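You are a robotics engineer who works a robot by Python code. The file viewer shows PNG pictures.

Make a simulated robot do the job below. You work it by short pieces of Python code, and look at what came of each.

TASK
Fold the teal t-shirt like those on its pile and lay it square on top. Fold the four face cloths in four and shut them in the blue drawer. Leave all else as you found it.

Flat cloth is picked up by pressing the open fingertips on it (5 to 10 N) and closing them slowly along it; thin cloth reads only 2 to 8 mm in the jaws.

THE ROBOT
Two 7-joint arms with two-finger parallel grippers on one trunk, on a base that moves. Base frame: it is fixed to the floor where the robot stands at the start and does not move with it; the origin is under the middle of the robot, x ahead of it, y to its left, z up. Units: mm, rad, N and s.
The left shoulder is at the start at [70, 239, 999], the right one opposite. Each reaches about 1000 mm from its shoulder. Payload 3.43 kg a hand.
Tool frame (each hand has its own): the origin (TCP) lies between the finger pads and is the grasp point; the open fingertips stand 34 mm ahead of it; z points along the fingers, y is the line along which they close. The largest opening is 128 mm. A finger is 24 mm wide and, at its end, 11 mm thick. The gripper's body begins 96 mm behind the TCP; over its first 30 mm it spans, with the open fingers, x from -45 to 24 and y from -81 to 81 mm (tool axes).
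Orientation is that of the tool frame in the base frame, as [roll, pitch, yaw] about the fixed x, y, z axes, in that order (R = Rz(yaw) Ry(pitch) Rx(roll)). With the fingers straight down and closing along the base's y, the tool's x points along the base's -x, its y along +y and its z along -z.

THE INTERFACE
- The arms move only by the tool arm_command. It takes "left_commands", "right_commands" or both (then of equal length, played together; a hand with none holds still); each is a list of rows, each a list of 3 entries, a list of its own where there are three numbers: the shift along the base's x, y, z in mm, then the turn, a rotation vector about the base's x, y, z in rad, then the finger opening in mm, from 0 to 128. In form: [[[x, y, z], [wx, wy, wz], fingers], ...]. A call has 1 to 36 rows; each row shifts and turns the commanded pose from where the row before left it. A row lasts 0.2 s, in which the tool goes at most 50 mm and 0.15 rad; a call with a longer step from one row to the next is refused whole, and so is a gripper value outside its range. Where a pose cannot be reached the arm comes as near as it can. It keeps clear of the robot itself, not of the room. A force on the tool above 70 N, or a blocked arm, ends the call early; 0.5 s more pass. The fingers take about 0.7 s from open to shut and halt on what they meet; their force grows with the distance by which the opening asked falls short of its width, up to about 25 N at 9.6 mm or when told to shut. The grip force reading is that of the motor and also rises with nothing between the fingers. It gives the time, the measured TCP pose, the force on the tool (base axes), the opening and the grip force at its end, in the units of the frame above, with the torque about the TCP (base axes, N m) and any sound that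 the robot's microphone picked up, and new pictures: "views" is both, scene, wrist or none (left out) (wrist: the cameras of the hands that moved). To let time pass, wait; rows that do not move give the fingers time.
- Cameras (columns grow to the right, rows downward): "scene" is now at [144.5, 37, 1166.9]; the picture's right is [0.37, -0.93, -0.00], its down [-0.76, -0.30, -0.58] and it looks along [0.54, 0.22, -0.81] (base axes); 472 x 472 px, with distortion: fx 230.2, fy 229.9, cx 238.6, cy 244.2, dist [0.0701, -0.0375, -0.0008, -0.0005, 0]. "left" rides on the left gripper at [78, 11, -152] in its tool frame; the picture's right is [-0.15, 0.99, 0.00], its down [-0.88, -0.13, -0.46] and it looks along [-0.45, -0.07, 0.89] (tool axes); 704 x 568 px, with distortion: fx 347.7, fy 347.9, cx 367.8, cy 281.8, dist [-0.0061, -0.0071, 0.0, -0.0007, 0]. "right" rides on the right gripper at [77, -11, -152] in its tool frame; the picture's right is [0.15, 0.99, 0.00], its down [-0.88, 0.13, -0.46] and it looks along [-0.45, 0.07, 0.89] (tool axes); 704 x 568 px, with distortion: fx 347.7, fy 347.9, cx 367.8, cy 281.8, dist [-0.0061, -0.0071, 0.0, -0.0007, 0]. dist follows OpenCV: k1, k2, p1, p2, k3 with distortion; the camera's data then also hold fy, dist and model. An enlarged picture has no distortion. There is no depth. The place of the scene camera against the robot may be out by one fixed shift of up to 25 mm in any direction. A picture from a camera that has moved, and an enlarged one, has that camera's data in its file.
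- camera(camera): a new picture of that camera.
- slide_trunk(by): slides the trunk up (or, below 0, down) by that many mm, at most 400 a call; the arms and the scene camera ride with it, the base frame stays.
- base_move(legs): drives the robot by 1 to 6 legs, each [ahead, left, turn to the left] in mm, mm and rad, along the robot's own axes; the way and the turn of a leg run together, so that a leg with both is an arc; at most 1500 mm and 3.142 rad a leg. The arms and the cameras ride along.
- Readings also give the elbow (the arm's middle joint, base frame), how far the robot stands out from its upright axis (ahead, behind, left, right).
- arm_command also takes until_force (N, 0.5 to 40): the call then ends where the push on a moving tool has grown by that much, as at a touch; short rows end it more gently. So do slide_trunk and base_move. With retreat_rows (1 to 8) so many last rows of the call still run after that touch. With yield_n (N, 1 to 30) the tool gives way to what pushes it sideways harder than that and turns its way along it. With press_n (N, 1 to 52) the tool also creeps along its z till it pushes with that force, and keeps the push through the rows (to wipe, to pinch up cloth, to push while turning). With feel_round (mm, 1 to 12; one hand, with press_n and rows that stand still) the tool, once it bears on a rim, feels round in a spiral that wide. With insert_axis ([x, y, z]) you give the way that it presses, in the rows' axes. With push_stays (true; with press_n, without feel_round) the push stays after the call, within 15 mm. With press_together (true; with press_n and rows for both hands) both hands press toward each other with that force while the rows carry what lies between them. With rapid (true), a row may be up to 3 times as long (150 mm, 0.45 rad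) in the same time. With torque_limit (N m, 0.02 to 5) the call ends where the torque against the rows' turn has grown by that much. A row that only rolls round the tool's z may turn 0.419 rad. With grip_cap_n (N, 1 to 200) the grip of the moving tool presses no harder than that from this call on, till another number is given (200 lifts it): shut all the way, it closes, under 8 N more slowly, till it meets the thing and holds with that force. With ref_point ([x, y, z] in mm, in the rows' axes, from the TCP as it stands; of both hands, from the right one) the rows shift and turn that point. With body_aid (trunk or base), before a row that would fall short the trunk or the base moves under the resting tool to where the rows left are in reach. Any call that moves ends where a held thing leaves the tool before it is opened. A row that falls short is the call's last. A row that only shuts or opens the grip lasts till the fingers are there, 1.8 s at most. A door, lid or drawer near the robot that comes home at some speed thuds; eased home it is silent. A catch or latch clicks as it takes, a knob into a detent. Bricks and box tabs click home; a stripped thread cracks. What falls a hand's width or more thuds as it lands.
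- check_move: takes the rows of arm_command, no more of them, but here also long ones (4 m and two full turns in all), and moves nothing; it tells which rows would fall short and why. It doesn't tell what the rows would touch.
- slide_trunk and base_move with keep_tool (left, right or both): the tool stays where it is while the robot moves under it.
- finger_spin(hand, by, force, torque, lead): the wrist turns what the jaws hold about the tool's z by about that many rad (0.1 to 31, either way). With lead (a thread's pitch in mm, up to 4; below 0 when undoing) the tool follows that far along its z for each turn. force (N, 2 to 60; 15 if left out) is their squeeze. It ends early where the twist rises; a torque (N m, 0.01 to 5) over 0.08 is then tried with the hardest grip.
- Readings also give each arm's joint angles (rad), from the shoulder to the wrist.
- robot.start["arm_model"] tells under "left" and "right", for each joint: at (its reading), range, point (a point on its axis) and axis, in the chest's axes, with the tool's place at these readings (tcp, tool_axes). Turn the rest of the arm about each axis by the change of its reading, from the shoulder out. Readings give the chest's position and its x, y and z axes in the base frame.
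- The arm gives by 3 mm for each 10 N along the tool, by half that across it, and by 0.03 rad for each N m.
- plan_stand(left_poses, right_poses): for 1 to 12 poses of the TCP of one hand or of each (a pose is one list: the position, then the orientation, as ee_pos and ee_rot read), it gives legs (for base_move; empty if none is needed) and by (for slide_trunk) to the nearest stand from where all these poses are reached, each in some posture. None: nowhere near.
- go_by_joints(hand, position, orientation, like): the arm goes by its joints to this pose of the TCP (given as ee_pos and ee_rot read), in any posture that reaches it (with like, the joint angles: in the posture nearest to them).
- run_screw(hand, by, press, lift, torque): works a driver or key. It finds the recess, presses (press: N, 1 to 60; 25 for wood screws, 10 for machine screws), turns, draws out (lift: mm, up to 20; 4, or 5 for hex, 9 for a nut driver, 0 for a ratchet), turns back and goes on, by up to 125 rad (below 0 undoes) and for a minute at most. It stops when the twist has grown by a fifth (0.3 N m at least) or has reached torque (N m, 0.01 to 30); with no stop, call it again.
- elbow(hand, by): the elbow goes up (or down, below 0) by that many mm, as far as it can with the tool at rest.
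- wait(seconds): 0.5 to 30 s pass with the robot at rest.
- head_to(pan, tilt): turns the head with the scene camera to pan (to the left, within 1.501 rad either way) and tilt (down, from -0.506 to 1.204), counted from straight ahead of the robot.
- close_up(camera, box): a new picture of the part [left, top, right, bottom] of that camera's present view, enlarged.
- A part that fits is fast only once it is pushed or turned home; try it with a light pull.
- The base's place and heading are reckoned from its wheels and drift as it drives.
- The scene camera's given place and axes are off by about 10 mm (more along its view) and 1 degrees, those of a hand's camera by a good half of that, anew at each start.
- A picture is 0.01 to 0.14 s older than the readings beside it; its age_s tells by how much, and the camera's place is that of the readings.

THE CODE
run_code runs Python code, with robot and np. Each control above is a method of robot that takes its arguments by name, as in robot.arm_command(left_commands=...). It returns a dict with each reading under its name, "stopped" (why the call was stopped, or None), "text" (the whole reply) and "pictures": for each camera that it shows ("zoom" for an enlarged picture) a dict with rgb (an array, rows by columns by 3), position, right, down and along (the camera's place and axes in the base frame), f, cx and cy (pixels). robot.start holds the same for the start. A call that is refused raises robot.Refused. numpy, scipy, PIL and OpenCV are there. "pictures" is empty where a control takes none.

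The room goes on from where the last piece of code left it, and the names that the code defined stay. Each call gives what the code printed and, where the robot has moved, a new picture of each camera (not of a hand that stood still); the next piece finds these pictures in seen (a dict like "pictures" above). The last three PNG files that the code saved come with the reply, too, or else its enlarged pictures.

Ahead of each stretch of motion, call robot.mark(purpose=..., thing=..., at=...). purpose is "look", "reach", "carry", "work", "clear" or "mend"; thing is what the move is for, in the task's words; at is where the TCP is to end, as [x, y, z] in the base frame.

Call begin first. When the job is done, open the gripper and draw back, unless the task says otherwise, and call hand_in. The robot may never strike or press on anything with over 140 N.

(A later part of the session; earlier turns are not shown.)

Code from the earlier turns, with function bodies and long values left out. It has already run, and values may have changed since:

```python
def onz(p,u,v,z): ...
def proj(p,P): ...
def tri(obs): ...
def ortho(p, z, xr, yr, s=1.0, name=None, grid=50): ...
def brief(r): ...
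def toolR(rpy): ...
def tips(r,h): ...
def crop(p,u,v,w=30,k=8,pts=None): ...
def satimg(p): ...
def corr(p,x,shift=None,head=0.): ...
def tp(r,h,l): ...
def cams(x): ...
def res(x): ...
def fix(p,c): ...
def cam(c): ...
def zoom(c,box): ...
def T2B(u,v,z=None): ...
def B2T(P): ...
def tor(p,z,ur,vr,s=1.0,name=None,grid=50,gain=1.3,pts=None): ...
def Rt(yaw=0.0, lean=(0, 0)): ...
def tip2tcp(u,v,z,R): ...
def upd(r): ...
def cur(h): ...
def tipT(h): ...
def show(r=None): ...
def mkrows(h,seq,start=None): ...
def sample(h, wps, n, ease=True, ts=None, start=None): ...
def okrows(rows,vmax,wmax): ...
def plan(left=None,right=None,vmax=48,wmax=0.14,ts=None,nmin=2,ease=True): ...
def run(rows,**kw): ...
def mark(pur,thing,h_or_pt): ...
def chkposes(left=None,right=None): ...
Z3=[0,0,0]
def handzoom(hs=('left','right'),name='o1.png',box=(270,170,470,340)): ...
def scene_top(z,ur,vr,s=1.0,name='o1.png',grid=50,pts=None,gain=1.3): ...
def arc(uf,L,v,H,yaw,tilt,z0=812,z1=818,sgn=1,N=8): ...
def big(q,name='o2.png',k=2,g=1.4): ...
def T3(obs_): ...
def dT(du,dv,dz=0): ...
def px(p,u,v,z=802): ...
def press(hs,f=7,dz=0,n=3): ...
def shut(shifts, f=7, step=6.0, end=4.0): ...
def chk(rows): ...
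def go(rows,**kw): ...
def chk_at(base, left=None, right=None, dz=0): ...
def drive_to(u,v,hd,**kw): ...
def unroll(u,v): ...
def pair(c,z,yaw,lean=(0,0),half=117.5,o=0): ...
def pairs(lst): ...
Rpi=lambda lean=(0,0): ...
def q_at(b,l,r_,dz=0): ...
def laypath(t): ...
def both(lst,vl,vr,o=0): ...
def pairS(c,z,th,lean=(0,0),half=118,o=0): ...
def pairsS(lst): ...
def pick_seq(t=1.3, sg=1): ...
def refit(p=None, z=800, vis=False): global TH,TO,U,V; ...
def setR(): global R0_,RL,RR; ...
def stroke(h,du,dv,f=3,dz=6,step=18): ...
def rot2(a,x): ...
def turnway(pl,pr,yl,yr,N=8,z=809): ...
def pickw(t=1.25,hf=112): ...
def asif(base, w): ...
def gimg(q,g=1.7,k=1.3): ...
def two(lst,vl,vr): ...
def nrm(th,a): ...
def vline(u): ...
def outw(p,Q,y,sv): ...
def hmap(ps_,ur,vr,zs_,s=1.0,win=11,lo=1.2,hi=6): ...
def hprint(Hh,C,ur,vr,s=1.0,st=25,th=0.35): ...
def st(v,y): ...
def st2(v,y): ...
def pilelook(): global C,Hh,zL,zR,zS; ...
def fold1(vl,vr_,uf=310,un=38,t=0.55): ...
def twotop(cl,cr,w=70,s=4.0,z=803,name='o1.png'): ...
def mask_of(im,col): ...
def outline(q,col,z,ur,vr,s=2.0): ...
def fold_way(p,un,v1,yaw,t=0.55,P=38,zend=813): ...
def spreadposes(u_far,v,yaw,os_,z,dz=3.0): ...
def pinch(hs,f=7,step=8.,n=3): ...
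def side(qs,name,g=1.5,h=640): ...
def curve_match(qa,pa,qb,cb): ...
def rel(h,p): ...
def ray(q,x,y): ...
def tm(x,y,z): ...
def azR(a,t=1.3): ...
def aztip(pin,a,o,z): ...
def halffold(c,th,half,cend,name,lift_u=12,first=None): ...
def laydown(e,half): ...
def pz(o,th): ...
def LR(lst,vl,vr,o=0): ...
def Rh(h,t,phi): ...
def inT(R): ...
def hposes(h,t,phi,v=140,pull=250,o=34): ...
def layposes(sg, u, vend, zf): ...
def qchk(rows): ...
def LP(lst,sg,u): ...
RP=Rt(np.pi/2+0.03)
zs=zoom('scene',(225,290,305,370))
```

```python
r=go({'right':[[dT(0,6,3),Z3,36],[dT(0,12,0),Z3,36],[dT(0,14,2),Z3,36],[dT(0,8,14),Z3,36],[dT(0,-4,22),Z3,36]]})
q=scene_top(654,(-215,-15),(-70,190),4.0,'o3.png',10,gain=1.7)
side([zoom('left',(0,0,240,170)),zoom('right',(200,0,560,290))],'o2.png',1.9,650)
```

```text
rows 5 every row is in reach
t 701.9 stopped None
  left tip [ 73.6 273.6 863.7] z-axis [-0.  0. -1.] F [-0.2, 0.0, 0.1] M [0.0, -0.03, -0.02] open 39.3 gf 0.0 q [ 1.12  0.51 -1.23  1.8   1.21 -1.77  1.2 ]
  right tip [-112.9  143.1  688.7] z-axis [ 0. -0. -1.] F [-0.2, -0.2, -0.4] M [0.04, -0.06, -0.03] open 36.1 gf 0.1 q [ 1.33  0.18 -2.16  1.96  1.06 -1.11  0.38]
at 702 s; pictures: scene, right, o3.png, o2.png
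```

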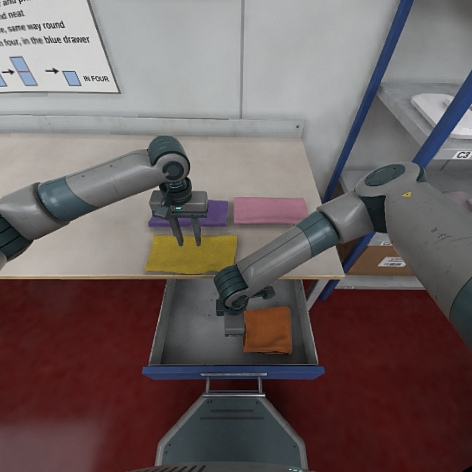

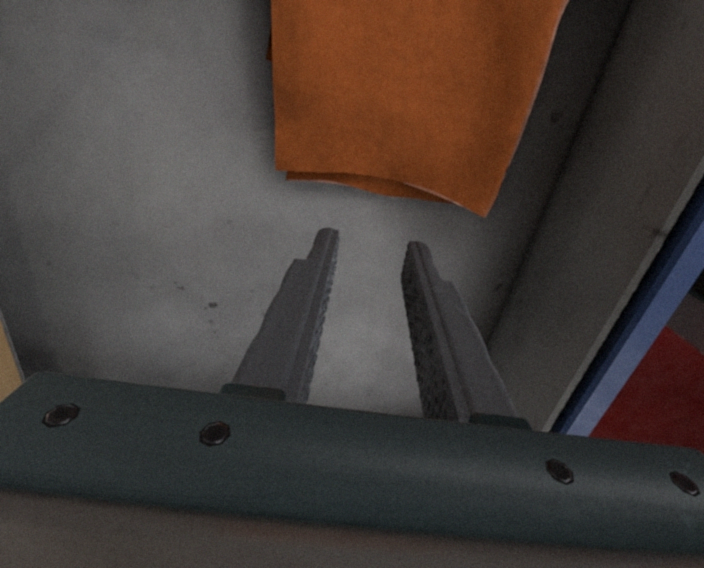

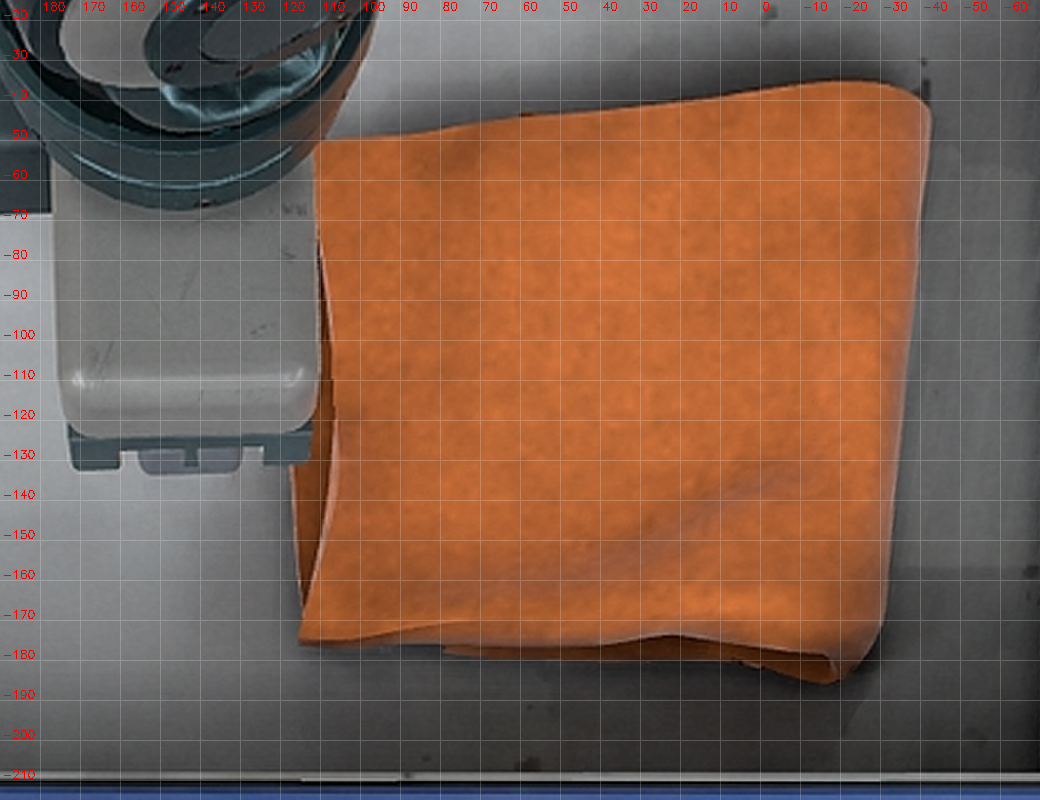

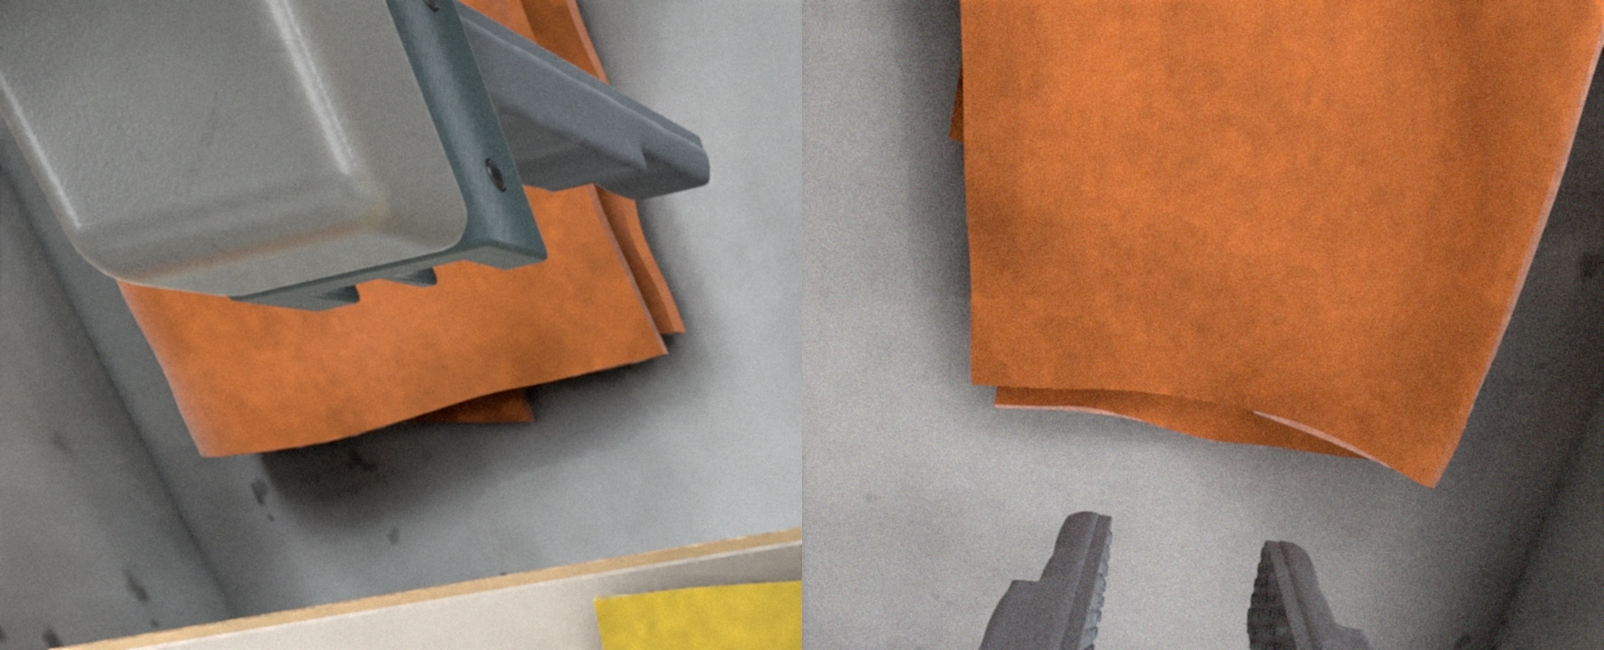

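```python
r=go(plan(right=[((-112,112,688),RP,36),((-112,100,675),RP,36),((-112,100,656),RP,36)],vmax=22))
r=press(['right'],7)
print(tipT('right'))
if tipT('right')[2]<654:
    r=run({'right':[[Z3,Z3,float(o)] for o in (29,22,15,8,0,0)]},press_n=7)
handzoom(('right',),'o1.png',(200,60,560,350))
side([zoom('left',(0,0,240,170))],'o2.png',1.9,650)
```

```text
rows 4 every row is in reach
t 703.4 stopped None
  left tip [ 73.6 273.5 863.7] z-axis [-0.  0. -1.] F [-0.5, -0.2, 0.1] M [0.02, -0.09, -0.01] open 39.3 gf 0.1 q [ 1.12  0.51 -1.23  1.8   1.21 -1.77  1.2 ]
  right tip [-111.4   99.9  656. ] z-axis [ 0. -0. -1.] F [-0.4, 0.1, 1.3] M [-0.08, -0.04, -0.01] open 36.3 gf 0.2 q [ 1.3   0.26 -2.22  1.95  0.98 -1.05  0.34]
t 704.6 stopped None
  left tip [ 73.6 273.5 863.7] z-axis [-0.  0. -1.] F [-0.6, -0.2, 0.2] M [0.02, -0.1, -0.01] open 39.3 gf 0.0 q [ 1.12  0.51 -1.23  1.8   1.21 -1.77  1.2 ]
  right tip [-111.7   99.8  653.5] z-axis [ 0. -0. -1.] F [0.5, -0.2, 3.3] M [-0.03, 0.01, -0.01] open 36.3 gf 0.1 q [ 1.29  0.26 -2.22  1.95  0.97 -1.05  0.34]
t 705.4 stopped None
  left tip [ 73.5 273.5 863.7] z-axis [-0.  0. -1.] F [-0.7, -0.1, 0.2] M [-0.01, -0.11, -0.02] open 39.3 gf 0.1 q [ 1.12  0.51 -1.23  1.8   1.21 -1.77  1.2 ]
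  right tip [-111.7  100.1  652.4] z-axis [ 0. -0. -1.] F [0.8, -1.0, 5.8] M [-0.12, 0.0, -0.02] open 36.1 gf 0.1 q [ 1.29  0.26 -2.22  1.94  0.97 -1.05  0.34]
[-111.742  100.105  652.4  ]
t 707.8 stopped None
  left tip [ 73.5 273.6 863.7] z-axis [-0.  0. -1.] F [-0.6, -0.3, 0.2] M [0.04, -0.1, 0.0] open 39.3 gf 0.1 q [ 1.12  0.51 -1.23  1.8   1.21 -1.77  1.2 ]
  right tip [-111.   100.2  653.6] z-axis [ 0.  0. -1.] F [0.3, 0.2, 7.9] M [-0.04, -0.08, -0.04] open 8.4 gf 17.9 q [ 1.29  0.26 -2.22  1.94  0.98 -1.05  0.33]
at 708 s; pictures: scene, right, o1.png, o2.png
```

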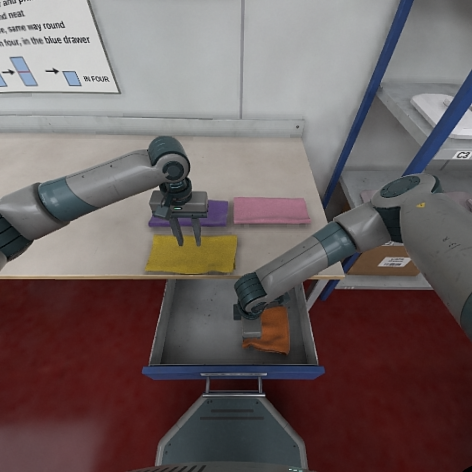

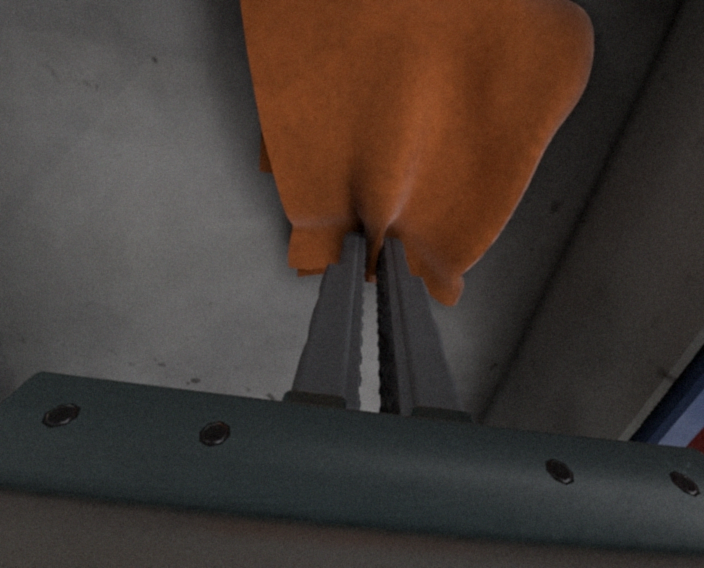

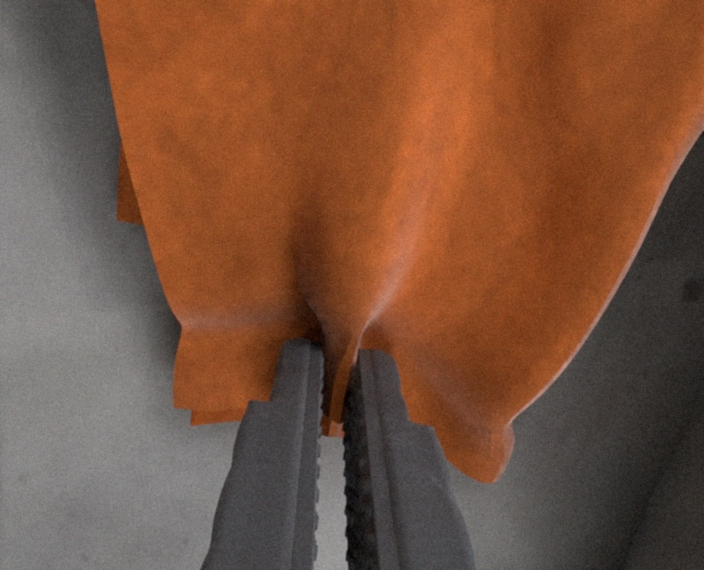

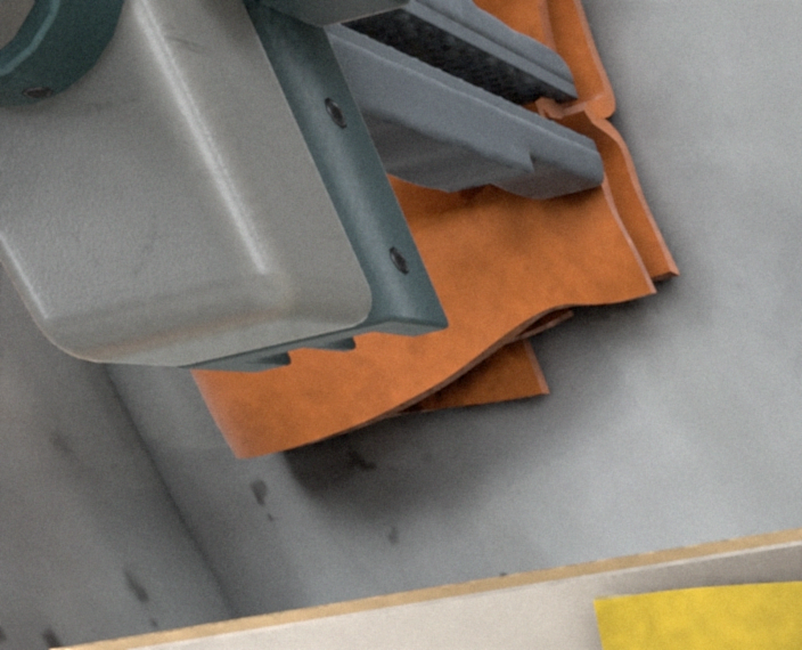

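```python
def RPl(t,y=0.03): return Rt(np.pi/2+y,(0,t))
r=go(plan(right=[((-112,98,690),RPl(0.1),0),((-112,70,735),RPl(0.22),0),((-112,25,765),RPl(0.3),0)],vmax=22))
q=scene_top(652,(-215,-15),(-70,190),4.0,'o3.png',10,gain=1.7)
zl=zoom('left',(0,0,240,170))
side([zl,cam('right')],'o2.png',1.9,650)
```

```text
rows 9 every row is in reach
t 710.2 stopped None
  left tip [ 73.8 273.  863.7] z-axis [-0.    0.01 -1.  ] F [-0.5, -0.4, 0.4] M [0.08, -0.08, -0.02] open 39.3 gf 0.0 q [ 1.12  0.51 -1.23  1.8   1.21 -1.77  1.2 ]
  right tip [-112.3   23.9  762.7] z-axis [-0.01  0.29 -0.96] F [0.5, 1.5, 0.0] M [-0.3, 0.05, 0.03] open 7.8 gf 16.0 q [ 1.44  0.73 -2.17  2.26  0.96 -0.84  0.12]
at 710 s; pictures: scene, right, o3.png, o2.png
```

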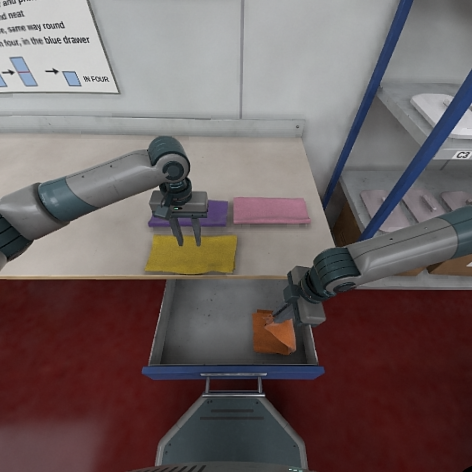

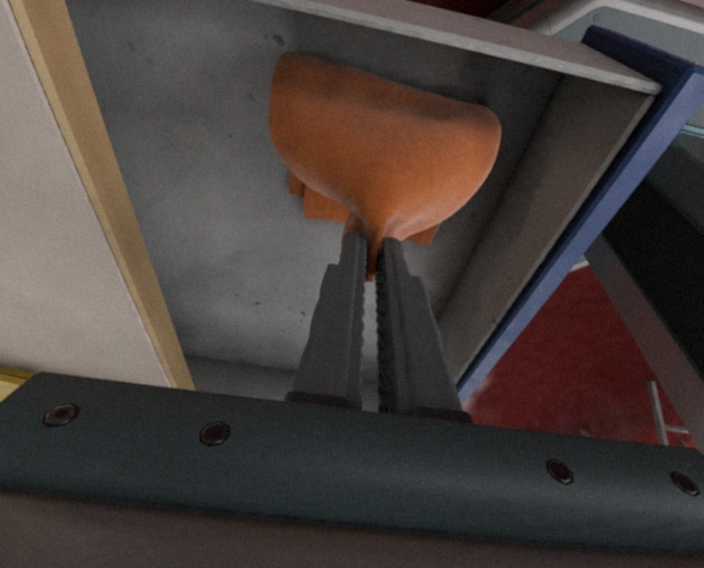

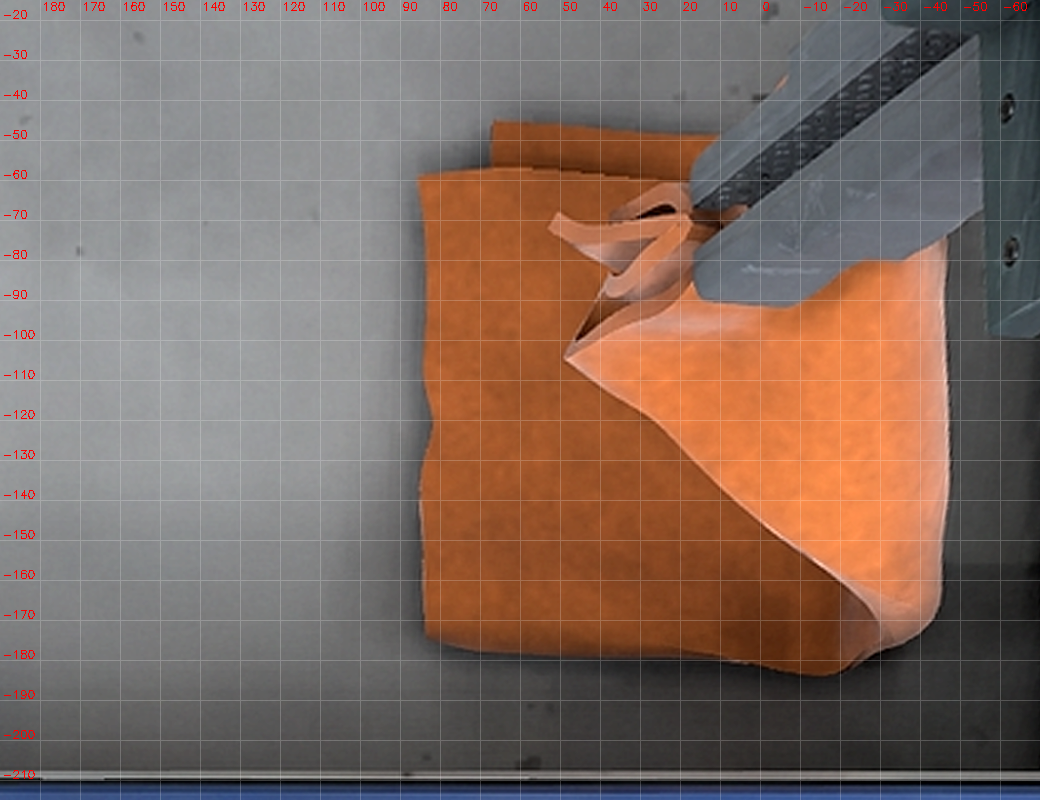

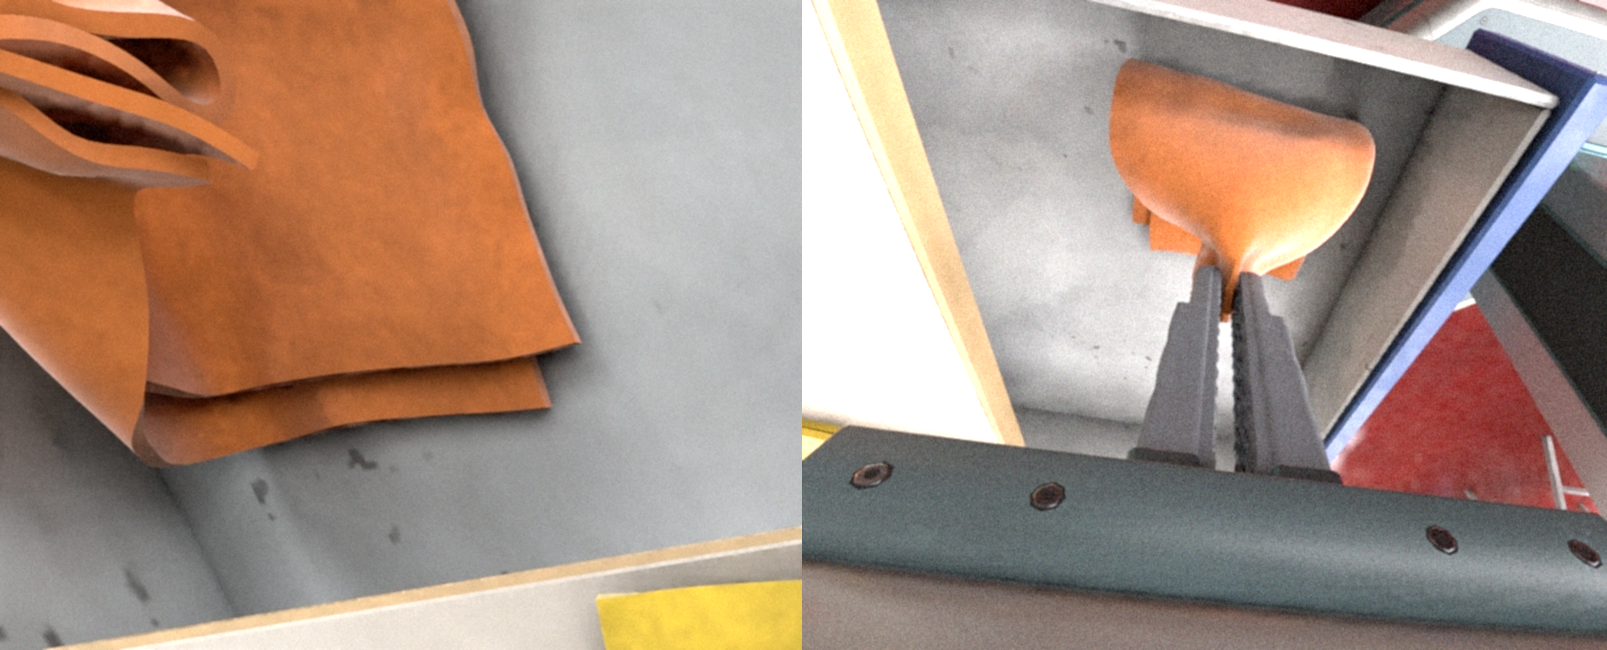

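```python
r=go(plan(right=[((-113,22,748),RPl(0.38,0),0),((-114,44,725),RPl(0.45,0),0),((-114,58,700),RPl(0.48,0),0)],vmax=18))
q=scene_top(655,(-215,-15),(-70,190),4.0,'o3.png',10,gain=1.7)
zl=zoom('left',(0,0,240,170))
side([zl,zoom('right',(200,20,560,330))],'o2.png',1.9,650)
```

```text
rows 7 every row is in reach
t 712.7 stopped None
  left tip [ 73.7 272.9 863.7] z-axis [-0.    0.01 -1.  ] F [-0.5, -0.2, 0.2] M [0.03, -0.1, -0.01] open 39.3 gf 0.0 q [ 1.12  0.51 -1.23  1.8   1.21 -1.77  1.2 ]
  right tip [-114.4   58.4  700. ] z-axis [ 0.    0.46 -0.89] F [0.2, 1.4, 0.8] M [-0.32, -0.03, 0.07] open 7.8 gf 16.2 q [ 1.23  0.74 -2.12  2.11  0.83 -0.61  0.09]
at 713 s; pictures: scene, right, o3.png, o2.png
```

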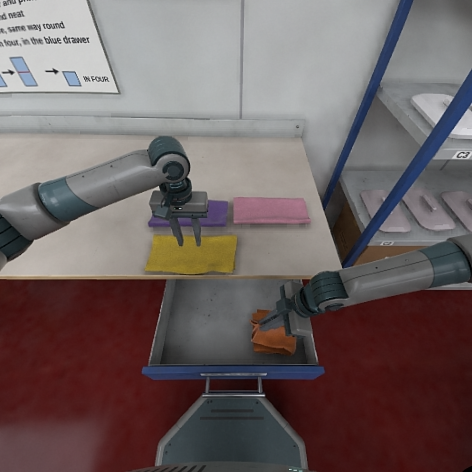

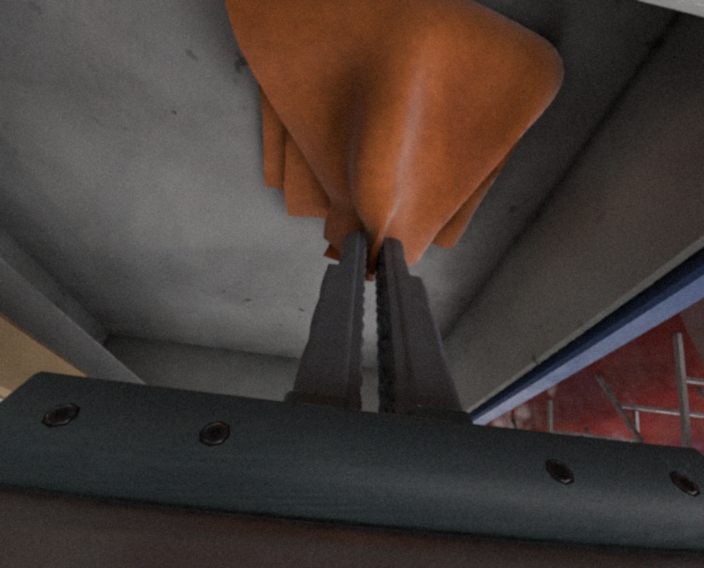

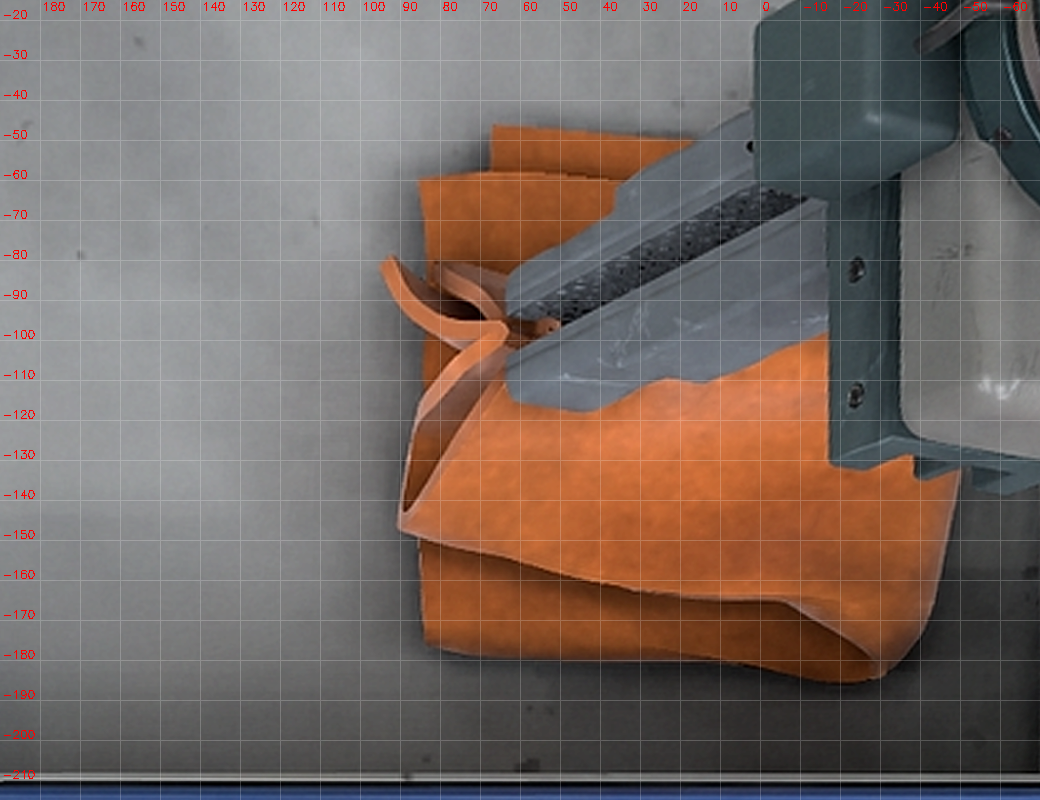

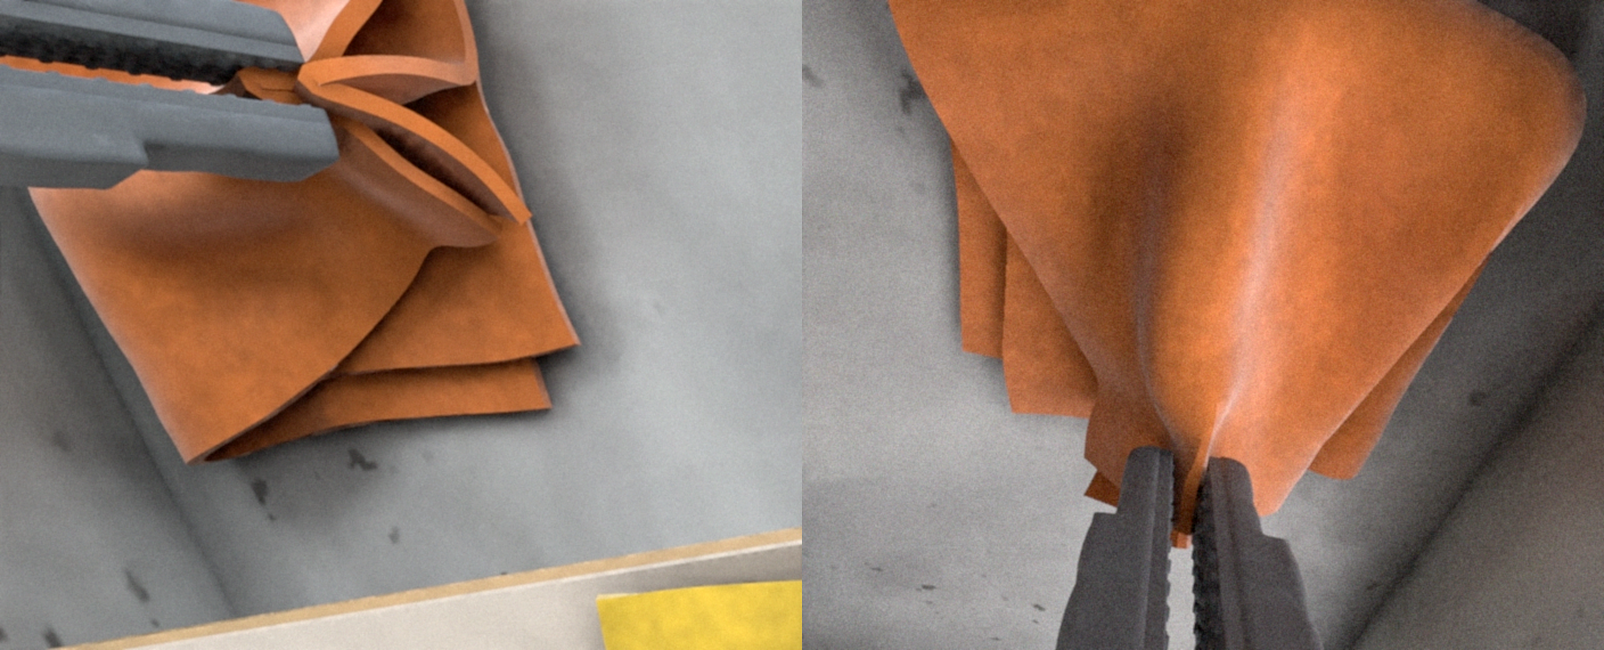

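```python
r=go(plan(right=[((-114,64,682),RPl(0.42,0),0),((-114,68,665),RPl(0.28,0),0)],vmax=12))
q=scene_top(657,(-215,-15),(-70,190),4.0,'o3.png',10,gain=1.7)
zl=zoom('left',(0,0,240,170))
side([zl,zoom('right',(200,20,560,330))],'o2.png',1.9,650)
```

```text
rows 5 every row is in reach
t 714.2 stopped None
  left tip [ 73.6 273.2 863.7] z-axis [-0.    0.01 -1.  ] F [-0.3, -0.2, 0.3] M [0.05, -0.05, -0.01] open 39.3 gf 0.1 q [ 1.12  0.51 -1.23  1.8   1.21 -1.77  1.2 ]
  right tip [-112.4   69.1  666.2] z-axis [ 0.    0.28 -0.96] F [0.7, 1.1, 4.7] M [-0.26, -0.02, 0.03] open 7.6 gf 16.4 q [ 1.2   0.58 -2.11  2.05  0.82 -0.84  0.19]
at 714 s; pictures: scene, right, o3.png, o2.png
```

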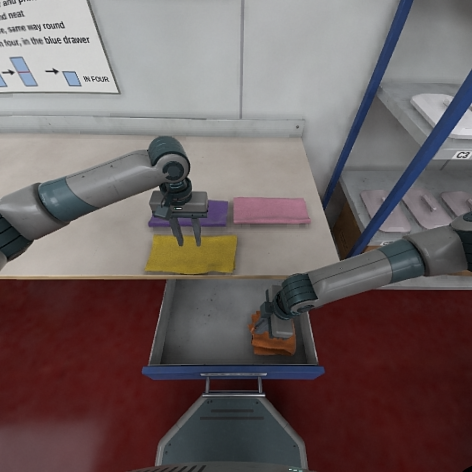

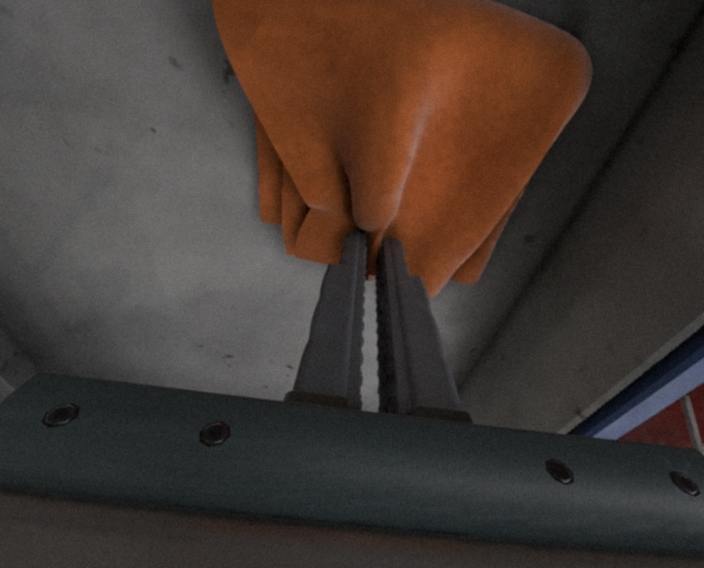

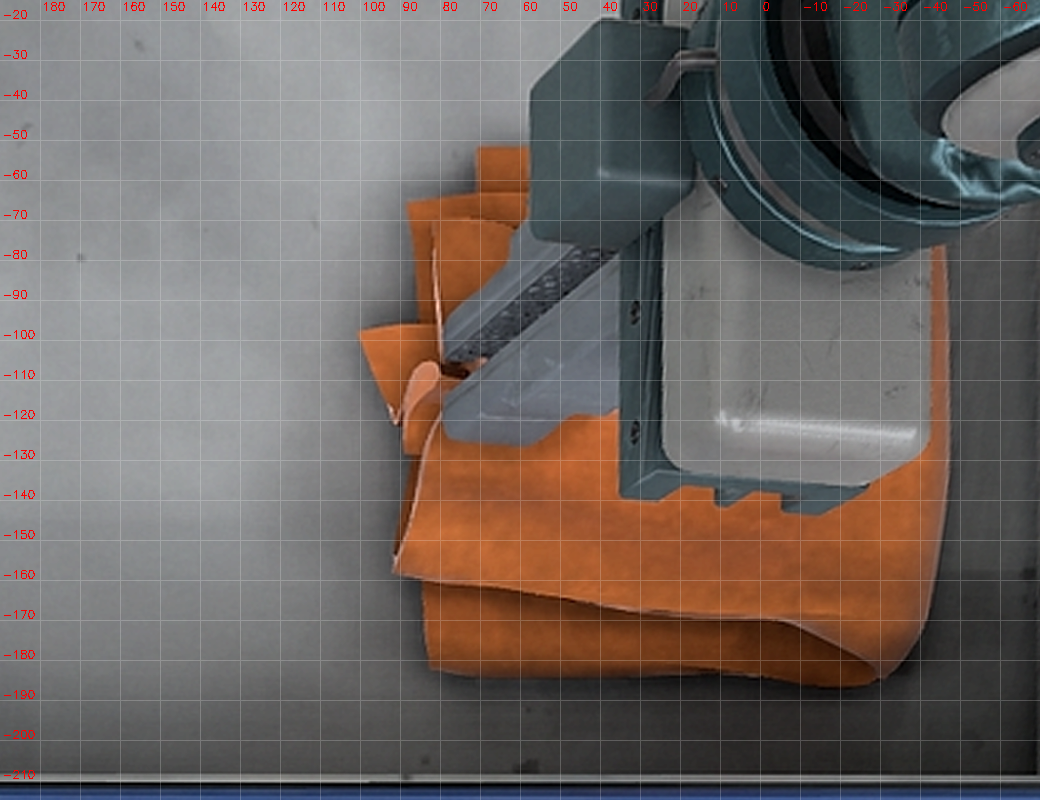

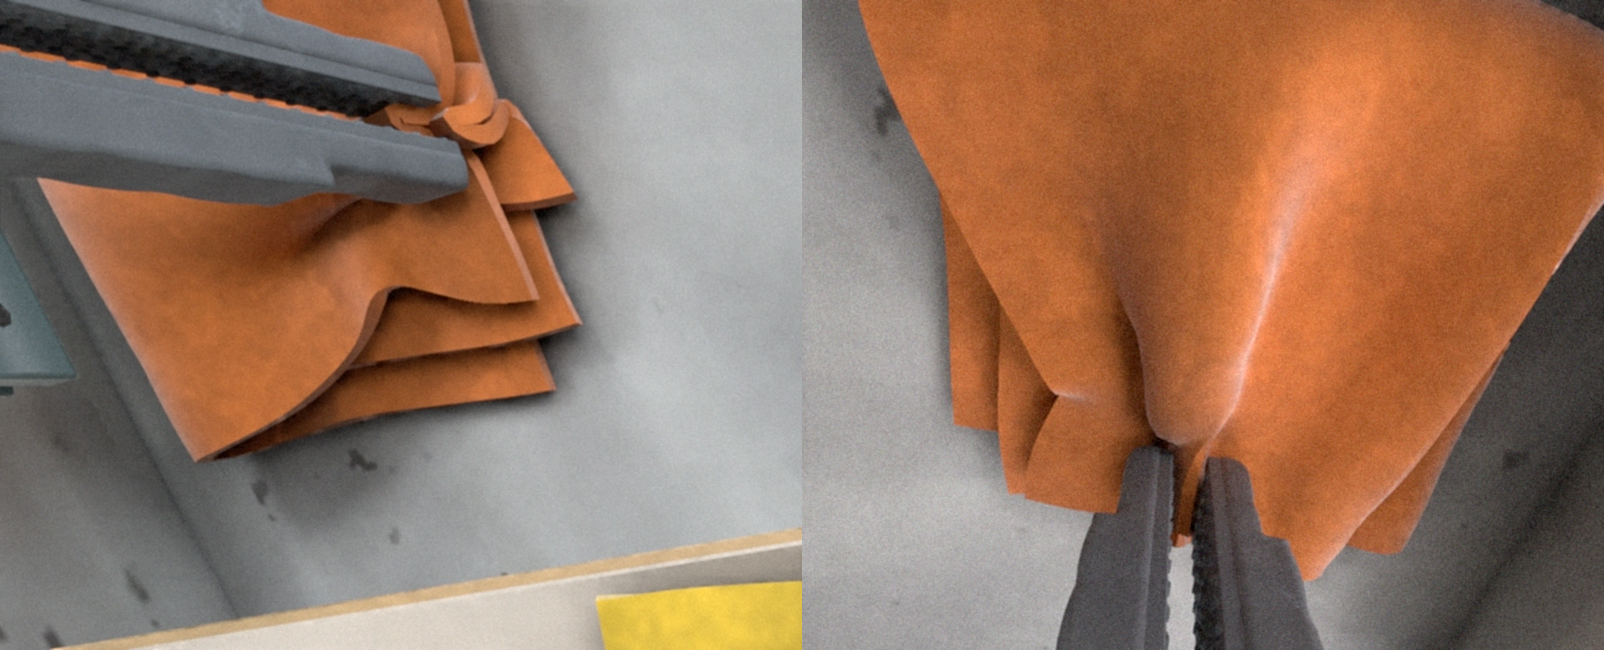

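```python
def RPu(t,tu): return Rt(np.pi/2,(tu,t))
r=go(plan(right=[((-112,62,688),RPu(0.38,0.05),0),((-100,54,710),RPu(0.42,0.15),0)],vmax=15))
q=scene_top(652,(-215,-15),(-70,190),4.0,'o3.png',10,gain=1.7)
zl=zoom('left',(0,0,240,170))
side([zl,zoom('right',(200,20,560,330))],'o2.png',1.9,650)
```

```text
rows 4 every row is in reach
t 715.7 stopped None
  left tip [ 73.7 272.9 863.8] z-axis [-0.    0.01 -1.  ] F [-0.3, 0.0, 0.3] M [-0.01, -0.05, -0.02] open 39.3 gf 0.1 q [ 1.12  0.51 -1.22  1.8   1.21 -1.77  1.2 ]
  right tip [-100.9   53.   708.4] z-axis [ 0.14  0.4  -0.9 ] F [-0.3, 2.1, 0.1] M [-0.39, -0.02, -0.03] open 7.6 gf 15.9 q [ 1.18  0.75 -2.06  2.2   0.58 -0.8   0.24]
at 716 s; pictures: scene, right, o3.png, o2.png
```

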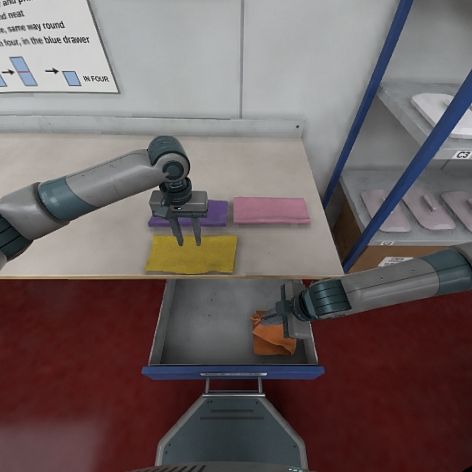

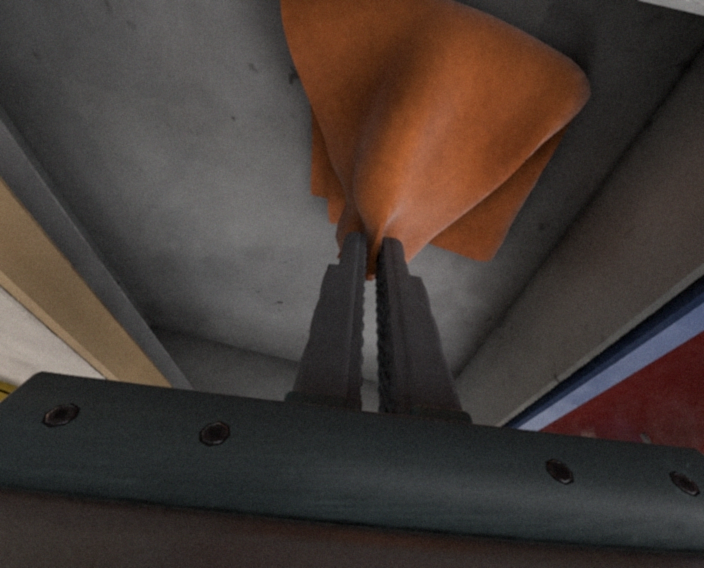

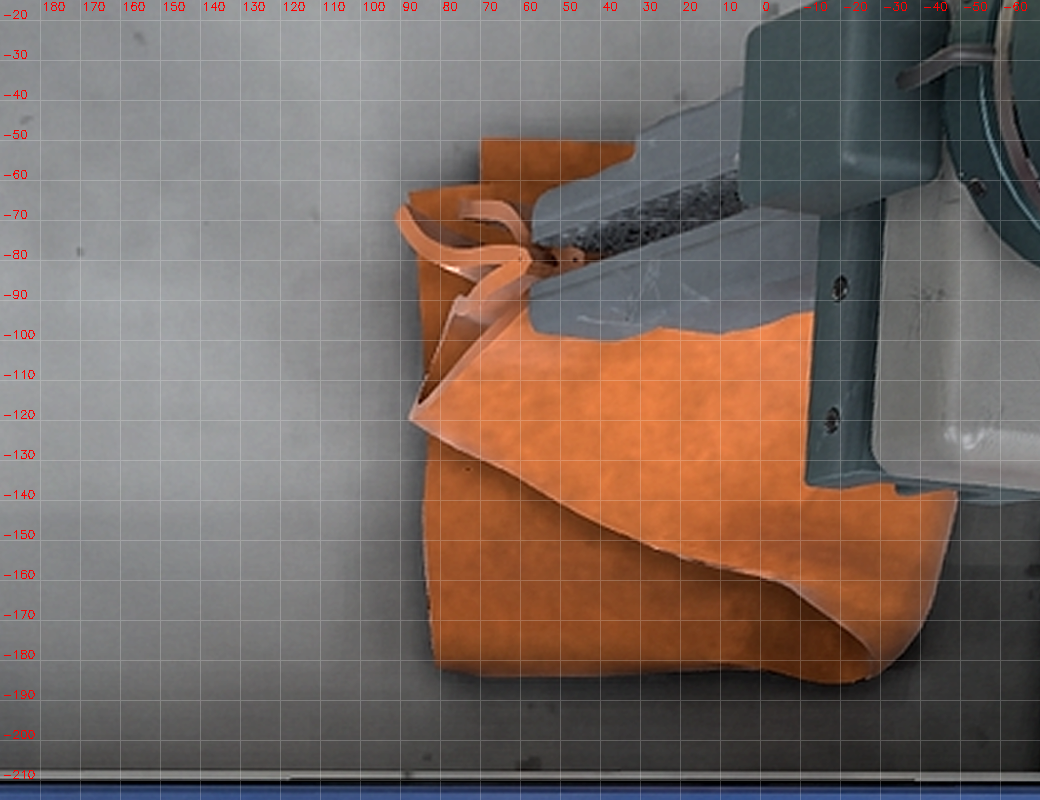

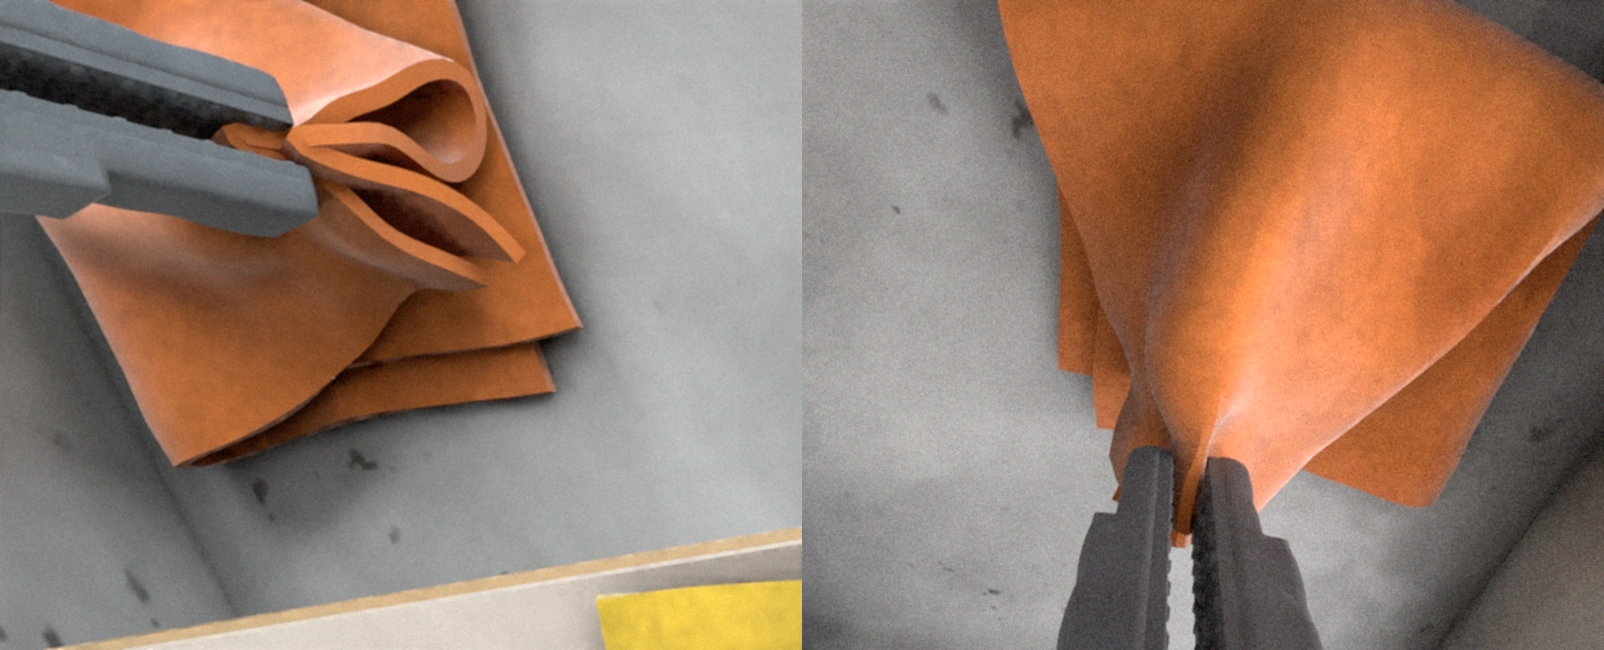

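```python
r=go(plan(right=[((-103,57,698),RPu(0.42,0.17),0),((-118,62,683),RPu(0.38,0.15),0),((-127,66,669),RPu(0.25,0.05),0)],vmax=11))
q=scene_top(657,(-215,-15),(-70,190),4.0,'o3.png',10,gain=1.7)
zl=zoom('left',(0,0,240,170))
side([zl,zoom('right',(200,20,560,330))],'o2.png',1.9,650)
```

```text
rows 9 every row is in reach
t 718.1 stopped None
  left tip [ 73.6 273.1 863.6] z-axis [-0.    0.01 -1.  ] F [-0.5, -0.2, 0.2] M [0.04, -0.08, -0.02] open 39.3 gf 0.1 q [ 1.12  0.51 -1.23  1.8   1.21 -1.77  1.2 ]
  right tip [-126.4   67.3  671.3] z-axis [ 0.06  0.25 -0.97] F [1.0, 0.0, 6.3] M [-0.22, -0.15, -0.04] open 7.3 gf 15.2 q [ 1.15  0.59 -2.08  2.13  0.7  -0.97  0.27]
at 718 s; pictures: scene, right, o3.png, o2.png
```

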